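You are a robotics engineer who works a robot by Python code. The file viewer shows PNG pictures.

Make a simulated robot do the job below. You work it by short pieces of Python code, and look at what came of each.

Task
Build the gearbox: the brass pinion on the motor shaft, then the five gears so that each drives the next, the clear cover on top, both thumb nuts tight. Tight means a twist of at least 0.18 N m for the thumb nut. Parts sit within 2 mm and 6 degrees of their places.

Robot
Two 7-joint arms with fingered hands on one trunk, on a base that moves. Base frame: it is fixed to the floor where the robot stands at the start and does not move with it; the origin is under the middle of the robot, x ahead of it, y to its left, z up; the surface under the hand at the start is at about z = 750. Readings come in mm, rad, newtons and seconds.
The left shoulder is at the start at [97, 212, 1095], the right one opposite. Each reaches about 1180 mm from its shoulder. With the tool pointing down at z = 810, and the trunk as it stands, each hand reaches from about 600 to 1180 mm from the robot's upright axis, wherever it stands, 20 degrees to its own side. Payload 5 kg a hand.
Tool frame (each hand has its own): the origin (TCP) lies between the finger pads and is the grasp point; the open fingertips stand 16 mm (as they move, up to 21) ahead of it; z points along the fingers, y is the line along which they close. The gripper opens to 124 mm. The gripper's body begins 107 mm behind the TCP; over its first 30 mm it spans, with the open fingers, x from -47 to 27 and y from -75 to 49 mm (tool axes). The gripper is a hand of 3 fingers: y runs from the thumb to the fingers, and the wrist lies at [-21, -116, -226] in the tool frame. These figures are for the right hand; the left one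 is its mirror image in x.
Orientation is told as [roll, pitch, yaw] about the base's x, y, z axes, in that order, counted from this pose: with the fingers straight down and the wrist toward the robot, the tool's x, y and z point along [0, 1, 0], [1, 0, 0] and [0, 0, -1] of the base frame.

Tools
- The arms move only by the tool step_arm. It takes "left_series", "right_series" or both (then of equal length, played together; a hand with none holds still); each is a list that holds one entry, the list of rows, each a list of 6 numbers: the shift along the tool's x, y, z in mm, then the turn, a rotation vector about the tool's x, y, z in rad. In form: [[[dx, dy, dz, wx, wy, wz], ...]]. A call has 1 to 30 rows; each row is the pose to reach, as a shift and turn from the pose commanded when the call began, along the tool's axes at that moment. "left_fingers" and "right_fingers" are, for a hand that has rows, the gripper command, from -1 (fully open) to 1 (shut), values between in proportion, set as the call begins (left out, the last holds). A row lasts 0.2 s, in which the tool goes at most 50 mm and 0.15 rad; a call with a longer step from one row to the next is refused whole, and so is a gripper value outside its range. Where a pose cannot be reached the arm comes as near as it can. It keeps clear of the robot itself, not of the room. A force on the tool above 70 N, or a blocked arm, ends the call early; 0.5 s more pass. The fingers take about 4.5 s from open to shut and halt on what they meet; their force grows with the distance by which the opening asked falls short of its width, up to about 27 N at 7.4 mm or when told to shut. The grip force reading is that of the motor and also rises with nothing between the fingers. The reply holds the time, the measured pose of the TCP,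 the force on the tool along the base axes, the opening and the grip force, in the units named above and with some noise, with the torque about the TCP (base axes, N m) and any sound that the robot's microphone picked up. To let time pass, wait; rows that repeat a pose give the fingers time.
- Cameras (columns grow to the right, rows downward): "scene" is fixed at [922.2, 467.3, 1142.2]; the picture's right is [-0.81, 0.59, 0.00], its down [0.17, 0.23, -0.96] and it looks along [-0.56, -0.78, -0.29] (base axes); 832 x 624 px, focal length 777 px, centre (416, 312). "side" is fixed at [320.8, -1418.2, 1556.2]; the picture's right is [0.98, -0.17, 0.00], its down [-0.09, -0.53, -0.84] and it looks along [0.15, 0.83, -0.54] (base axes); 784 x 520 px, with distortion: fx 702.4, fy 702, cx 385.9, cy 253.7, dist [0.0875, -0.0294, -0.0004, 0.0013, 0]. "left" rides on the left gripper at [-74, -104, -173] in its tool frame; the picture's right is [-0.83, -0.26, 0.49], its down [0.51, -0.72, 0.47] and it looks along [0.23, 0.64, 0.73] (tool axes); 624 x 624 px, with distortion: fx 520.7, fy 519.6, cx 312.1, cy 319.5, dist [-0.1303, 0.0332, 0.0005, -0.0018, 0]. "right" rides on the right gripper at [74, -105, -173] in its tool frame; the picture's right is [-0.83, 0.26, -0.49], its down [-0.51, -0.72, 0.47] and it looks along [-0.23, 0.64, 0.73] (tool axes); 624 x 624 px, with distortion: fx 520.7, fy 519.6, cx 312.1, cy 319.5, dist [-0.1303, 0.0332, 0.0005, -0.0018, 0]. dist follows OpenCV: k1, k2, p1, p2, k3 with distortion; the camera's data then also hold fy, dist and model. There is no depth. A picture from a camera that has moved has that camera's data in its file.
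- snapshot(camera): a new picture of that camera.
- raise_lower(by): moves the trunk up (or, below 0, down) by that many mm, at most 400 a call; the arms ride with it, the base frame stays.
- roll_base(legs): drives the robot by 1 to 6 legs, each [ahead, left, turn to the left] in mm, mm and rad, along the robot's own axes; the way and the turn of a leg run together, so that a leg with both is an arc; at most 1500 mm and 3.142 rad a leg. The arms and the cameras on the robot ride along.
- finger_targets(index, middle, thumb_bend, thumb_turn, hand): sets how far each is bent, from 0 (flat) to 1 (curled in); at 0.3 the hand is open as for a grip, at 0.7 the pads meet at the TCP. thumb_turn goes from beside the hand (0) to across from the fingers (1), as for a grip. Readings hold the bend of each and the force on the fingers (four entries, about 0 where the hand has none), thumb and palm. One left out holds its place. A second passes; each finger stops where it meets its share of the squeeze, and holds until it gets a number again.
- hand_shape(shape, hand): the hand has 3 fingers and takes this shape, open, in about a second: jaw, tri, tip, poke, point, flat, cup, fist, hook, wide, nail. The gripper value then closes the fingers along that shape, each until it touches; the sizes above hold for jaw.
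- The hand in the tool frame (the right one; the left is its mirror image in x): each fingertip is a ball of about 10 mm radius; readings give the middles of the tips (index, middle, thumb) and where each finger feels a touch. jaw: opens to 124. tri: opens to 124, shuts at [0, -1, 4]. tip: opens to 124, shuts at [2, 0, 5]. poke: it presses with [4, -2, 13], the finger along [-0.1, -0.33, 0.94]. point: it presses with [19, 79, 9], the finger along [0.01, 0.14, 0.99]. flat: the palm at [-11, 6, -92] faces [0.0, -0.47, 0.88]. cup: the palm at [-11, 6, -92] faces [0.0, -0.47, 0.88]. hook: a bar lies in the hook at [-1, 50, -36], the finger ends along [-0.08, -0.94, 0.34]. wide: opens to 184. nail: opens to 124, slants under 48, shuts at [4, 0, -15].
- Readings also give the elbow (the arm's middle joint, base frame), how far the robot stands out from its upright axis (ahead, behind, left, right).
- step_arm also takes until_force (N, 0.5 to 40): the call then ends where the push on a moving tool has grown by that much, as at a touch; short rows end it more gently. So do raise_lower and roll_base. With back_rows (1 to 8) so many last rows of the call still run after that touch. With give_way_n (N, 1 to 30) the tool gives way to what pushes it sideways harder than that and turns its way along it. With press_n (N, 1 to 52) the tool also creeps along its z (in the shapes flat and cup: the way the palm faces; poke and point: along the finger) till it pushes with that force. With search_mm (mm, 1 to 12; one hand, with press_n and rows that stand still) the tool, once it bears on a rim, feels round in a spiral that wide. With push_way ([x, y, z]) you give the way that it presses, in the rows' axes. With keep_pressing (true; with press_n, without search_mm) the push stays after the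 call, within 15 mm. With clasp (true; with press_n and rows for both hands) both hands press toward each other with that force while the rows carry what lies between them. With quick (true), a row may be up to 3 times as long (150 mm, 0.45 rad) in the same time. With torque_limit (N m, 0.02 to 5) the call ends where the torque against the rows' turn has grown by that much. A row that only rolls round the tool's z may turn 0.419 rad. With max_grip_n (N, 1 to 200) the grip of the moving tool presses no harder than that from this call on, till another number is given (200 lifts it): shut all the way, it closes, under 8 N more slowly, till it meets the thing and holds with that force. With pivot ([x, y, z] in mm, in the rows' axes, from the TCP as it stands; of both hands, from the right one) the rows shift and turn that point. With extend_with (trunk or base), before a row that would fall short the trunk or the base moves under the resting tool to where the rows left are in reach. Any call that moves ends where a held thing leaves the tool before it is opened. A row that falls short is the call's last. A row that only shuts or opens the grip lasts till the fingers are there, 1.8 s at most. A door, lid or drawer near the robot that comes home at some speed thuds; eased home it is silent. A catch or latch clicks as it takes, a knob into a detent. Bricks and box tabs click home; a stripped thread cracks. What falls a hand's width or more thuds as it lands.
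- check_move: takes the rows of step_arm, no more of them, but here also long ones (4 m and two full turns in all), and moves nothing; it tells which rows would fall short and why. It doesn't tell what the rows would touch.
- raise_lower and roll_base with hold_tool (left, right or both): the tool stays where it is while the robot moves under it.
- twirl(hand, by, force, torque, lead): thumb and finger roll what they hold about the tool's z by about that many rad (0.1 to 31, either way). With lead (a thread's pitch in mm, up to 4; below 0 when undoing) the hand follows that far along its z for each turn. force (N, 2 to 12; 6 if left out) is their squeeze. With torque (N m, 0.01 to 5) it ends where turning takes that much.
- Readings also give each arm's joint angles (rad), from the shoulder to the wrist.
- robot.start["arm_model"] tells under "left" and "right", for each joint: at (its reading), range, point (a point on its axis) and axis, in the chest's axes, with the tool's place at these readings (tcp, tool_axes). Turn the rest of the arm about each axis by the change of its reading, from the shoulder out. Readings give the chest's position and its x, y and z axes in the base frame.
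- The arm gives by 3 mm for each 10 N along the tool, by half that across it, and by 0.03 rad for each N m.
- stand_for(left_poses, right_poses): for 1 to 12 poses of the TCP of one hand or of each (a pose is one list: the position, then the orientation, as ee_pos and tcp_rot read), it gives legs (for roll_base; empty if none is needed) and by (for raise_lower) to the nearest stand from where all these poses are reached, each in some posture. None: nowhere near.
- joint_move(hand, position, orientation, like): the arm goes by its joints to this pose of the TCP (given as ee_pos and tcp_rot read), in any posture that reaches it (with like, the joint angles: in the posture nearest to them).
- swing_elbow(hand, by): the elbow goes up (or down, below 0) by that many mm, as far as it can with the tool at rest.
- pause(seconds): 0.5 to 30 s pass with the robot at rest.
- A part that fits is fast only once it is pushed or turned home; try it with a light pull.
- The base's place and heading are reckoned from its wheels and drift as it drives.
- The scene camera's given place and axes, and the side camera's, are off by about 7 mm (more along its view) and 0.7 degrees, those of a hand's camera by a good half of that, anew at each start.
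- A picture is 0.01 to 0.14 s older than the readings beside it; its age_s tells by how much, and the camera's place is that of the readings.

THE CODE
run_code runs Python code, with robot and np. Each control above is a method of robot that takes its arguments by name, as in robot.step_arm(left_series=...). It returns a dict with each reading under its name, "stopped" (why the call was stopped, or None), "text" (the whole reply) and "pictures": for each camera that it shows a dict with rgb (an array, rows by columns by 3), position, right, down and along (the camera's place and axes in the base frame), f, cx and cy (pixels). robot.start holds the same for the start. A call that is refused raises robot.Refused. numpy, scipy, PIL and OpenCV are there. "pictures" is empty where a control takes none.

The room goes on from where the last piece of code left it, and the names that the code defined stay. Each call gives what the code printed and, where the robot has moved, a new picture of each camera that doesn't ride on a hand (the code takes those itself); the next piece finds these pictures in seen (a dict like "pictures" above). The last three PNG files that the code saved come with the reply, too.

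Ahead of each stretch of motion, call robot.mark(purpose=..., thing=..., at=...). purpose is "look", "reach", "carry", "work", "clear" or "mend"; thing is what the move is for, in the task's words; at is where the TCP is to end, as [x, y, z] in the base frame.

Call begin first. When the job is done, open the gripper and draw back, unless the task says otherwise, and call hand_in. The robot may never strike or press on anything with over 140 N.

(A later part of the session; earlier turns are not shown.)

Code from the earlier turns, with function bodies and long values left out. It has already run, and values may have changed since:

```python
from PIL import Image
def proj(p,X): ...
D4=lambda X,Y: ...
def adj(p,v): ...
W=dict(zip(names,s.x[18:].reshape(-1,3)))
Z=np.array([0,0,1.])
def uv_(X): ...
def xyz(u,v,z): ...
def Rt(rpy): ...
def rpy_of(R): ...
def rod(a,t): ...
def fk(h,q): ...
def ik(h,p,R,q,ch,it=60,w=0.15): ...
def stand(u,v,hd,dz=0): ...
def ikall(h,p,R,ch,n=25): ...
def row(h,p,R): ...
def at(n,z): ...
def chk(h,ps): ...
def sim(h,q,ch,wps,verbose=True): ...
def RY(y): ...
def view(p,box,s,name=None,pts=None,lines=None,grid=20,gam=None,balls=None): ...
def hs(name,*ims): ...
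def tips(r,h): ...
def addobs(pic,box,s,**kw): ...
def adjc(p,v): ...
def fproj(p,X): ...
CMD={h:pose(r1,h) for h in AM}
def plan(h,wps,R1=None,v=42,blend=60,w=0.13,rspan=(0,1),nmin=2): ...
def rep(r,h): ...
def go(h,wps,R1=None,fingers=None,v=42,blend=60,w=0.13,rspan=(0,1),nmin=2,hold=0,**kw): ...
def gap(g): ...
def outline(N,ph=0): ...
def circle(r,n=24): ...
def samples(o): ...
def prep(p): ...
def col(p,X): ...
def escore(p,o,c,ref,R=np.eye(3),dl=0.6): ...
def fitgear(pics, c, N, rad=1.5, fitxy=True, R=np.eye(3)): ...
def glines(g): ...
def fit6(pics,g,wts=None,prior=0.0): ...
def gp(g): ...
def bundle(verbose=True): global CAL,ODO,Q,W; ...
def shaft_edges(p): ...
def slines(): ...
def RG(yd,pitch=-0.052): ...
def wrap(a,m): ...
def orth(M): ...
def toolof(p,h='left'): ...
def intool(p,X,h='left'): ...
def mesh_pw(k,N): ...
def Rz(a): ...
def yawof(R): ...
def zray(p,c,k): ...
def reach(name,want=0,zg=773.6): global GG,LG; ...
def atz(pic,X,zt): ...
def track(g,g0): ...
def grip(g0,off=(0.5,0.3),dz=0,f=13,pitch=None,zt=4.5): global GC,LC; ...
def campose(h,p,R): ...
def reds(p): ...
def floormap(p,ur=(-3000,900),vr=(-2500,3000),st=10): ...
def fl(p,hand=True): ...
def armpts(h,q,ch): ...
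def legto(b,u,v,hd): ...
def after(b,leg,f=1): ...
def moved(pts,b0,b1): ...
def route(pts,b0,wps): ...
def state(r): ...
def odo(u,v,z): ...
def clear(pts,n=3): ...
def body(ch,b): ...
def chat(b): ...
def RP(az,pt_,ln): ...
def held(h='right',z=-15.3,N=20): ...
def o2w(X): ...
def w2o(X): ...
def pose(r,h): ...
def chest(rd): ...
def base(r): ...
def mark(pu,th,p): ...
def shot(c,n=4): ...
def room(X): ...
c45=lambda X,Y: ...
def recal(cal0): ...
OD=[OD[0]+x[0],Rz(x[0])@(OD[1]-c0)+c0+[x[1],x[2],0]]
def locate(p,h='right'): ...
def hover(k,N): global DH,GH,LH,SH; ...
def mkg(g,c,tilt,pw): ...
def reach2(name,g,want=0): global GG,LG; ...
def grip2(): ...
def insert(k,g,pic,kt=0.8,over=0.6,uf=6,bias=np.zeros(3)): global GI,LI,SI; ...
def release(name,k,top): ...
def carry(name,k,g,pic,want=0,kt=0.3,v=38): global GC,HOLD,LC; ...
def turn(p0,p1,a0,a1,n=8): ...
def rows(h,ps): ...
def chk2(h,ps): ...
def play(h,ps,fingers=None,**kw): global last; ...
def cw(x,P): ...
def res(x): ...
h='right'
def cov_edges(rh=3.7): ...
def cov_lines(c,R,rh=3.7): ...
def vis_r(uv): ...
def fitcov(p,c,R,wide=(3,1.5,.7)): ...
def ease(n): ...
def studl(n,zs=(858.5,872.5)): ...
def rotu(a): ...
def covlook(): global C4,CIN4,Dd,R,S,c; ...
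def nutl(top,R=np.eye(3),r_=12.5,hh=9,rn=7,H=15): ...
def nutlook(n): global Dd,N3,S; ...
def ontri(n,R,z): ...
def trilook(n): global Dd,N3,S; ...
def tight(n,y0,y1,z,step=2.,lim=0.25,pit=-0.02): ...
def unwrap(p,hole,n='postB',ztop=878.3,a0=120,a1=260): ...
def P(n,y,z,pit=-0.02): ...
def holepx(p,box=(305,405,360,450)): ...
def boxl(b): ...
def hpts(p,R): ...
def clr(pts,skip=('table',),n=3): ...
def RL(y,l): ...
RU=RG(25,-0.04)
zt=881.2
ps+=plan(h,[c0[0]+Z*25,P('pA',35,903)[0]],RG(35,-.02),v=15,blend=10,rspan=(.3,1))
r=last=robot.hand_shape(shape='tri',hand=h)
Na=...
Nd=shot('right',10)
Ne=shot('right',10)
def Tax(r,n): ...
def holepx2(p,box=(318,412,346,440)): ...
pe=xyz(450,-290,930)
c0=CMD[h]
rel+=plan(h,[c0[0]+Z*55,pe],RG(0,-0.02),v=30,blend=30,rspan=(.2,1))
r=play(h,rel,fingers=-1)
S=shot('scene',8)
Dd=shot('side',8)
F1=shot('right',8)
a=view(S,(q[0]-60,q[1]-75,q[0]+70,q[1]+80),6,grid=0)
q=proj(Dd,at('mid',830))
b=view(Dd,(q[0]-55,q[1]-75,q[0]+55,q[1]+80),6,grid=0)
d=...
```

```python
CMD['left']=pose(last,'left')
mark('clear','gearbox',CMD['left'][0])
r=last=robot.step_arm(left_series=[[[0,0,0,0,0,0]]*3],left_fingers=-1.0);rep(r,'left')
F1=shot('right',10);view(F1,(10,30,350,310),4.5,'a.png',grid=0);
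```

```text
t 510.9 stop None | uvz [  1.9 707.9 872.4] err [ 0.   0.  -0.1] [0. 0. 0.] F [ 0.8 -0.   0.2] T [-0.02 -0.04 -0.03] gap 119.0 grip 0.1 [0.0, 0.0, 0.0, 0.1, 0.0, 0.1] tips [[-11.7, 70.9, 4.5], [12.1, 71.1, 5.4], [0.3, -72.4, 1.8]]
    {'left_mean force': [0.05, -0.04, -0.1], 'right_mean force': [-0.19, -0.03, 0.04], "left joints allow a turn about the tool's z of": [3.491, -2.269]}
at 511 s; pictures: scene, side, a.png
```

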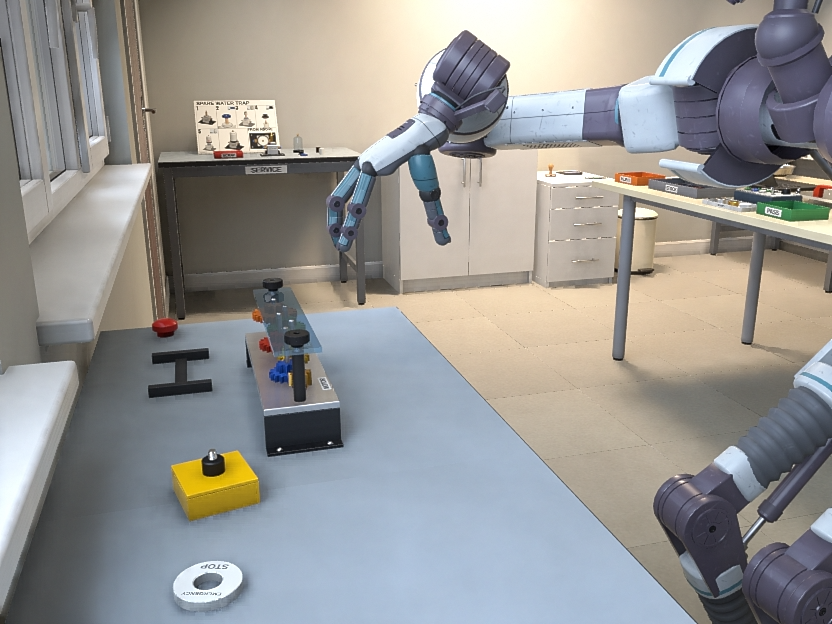

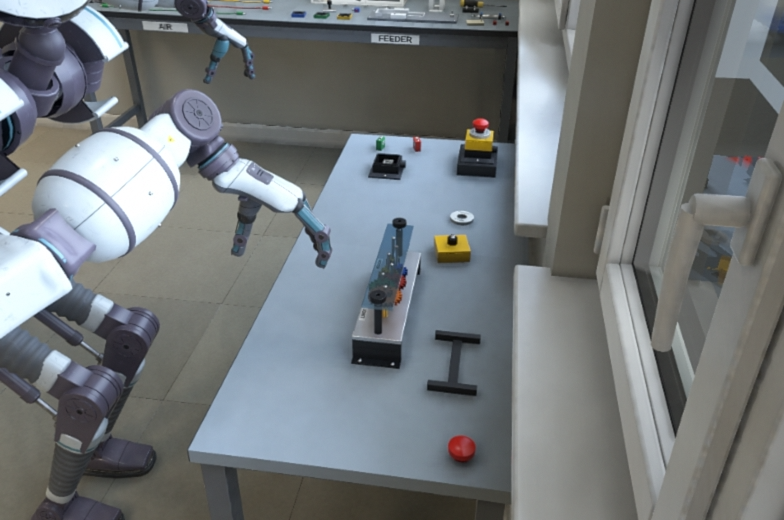

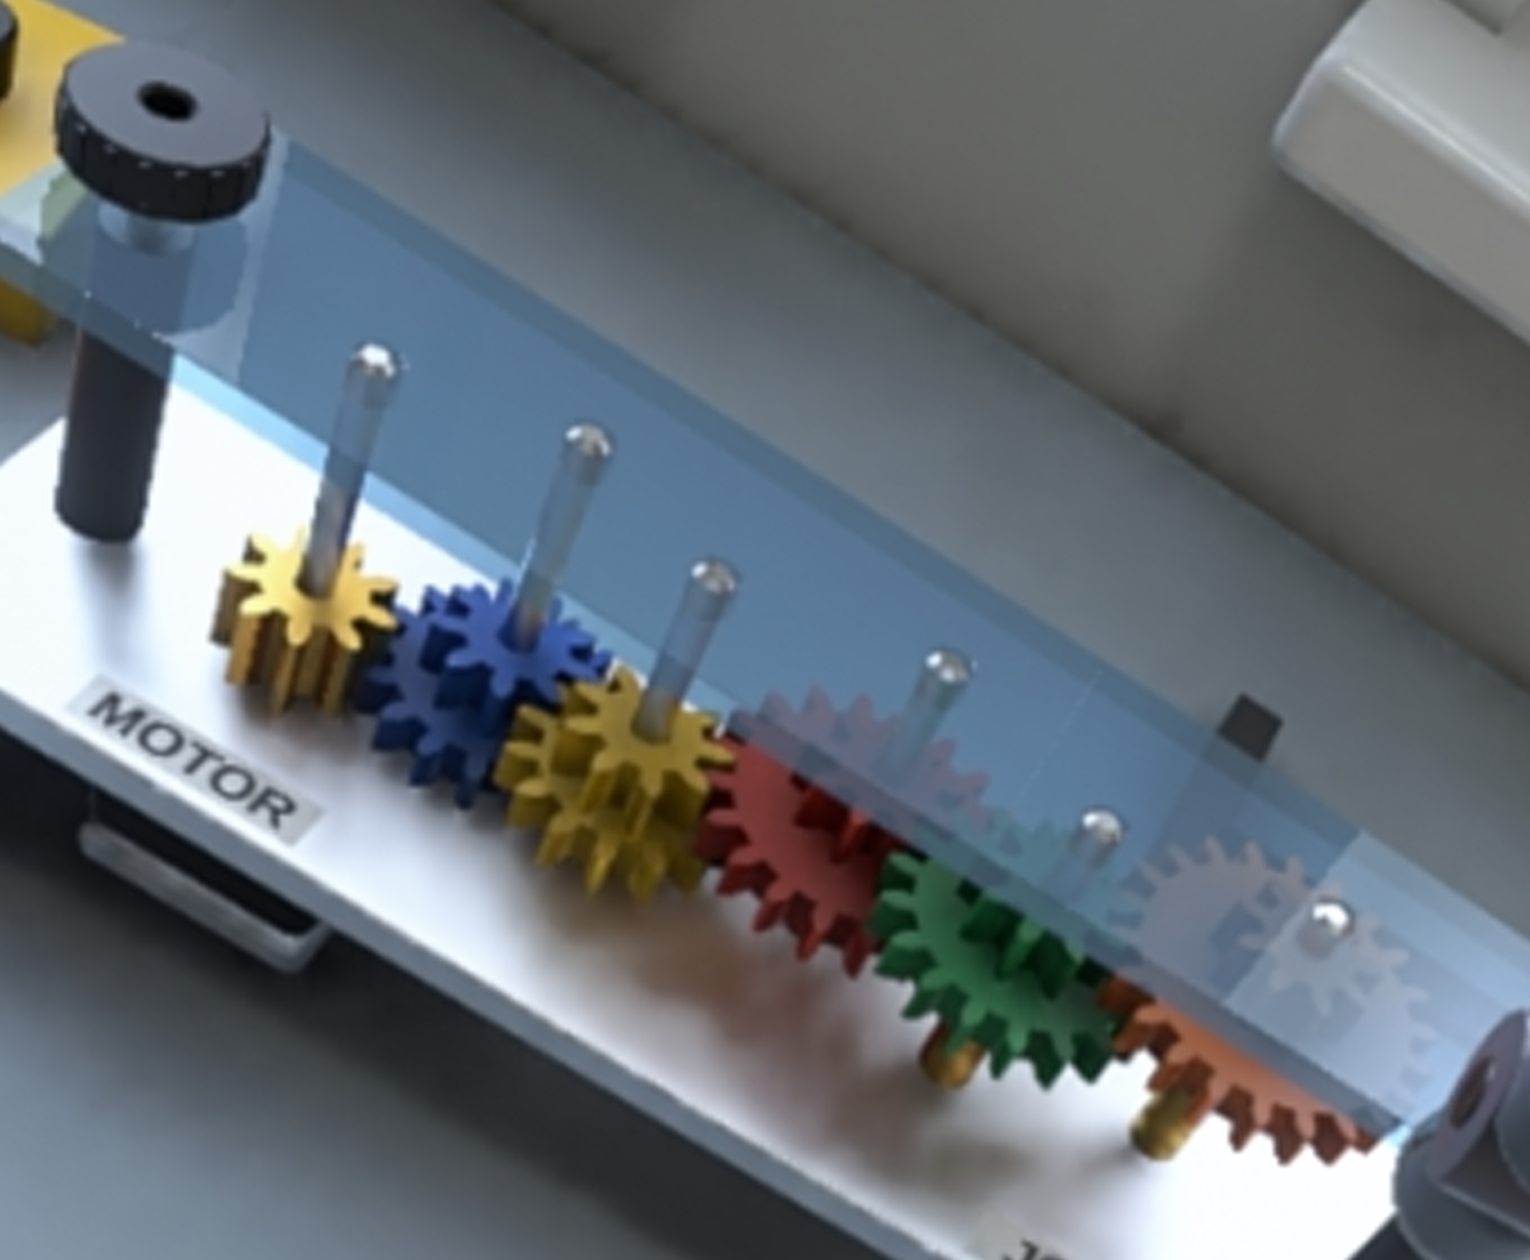

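Request:
hand_in()

```text
Handed in.
```

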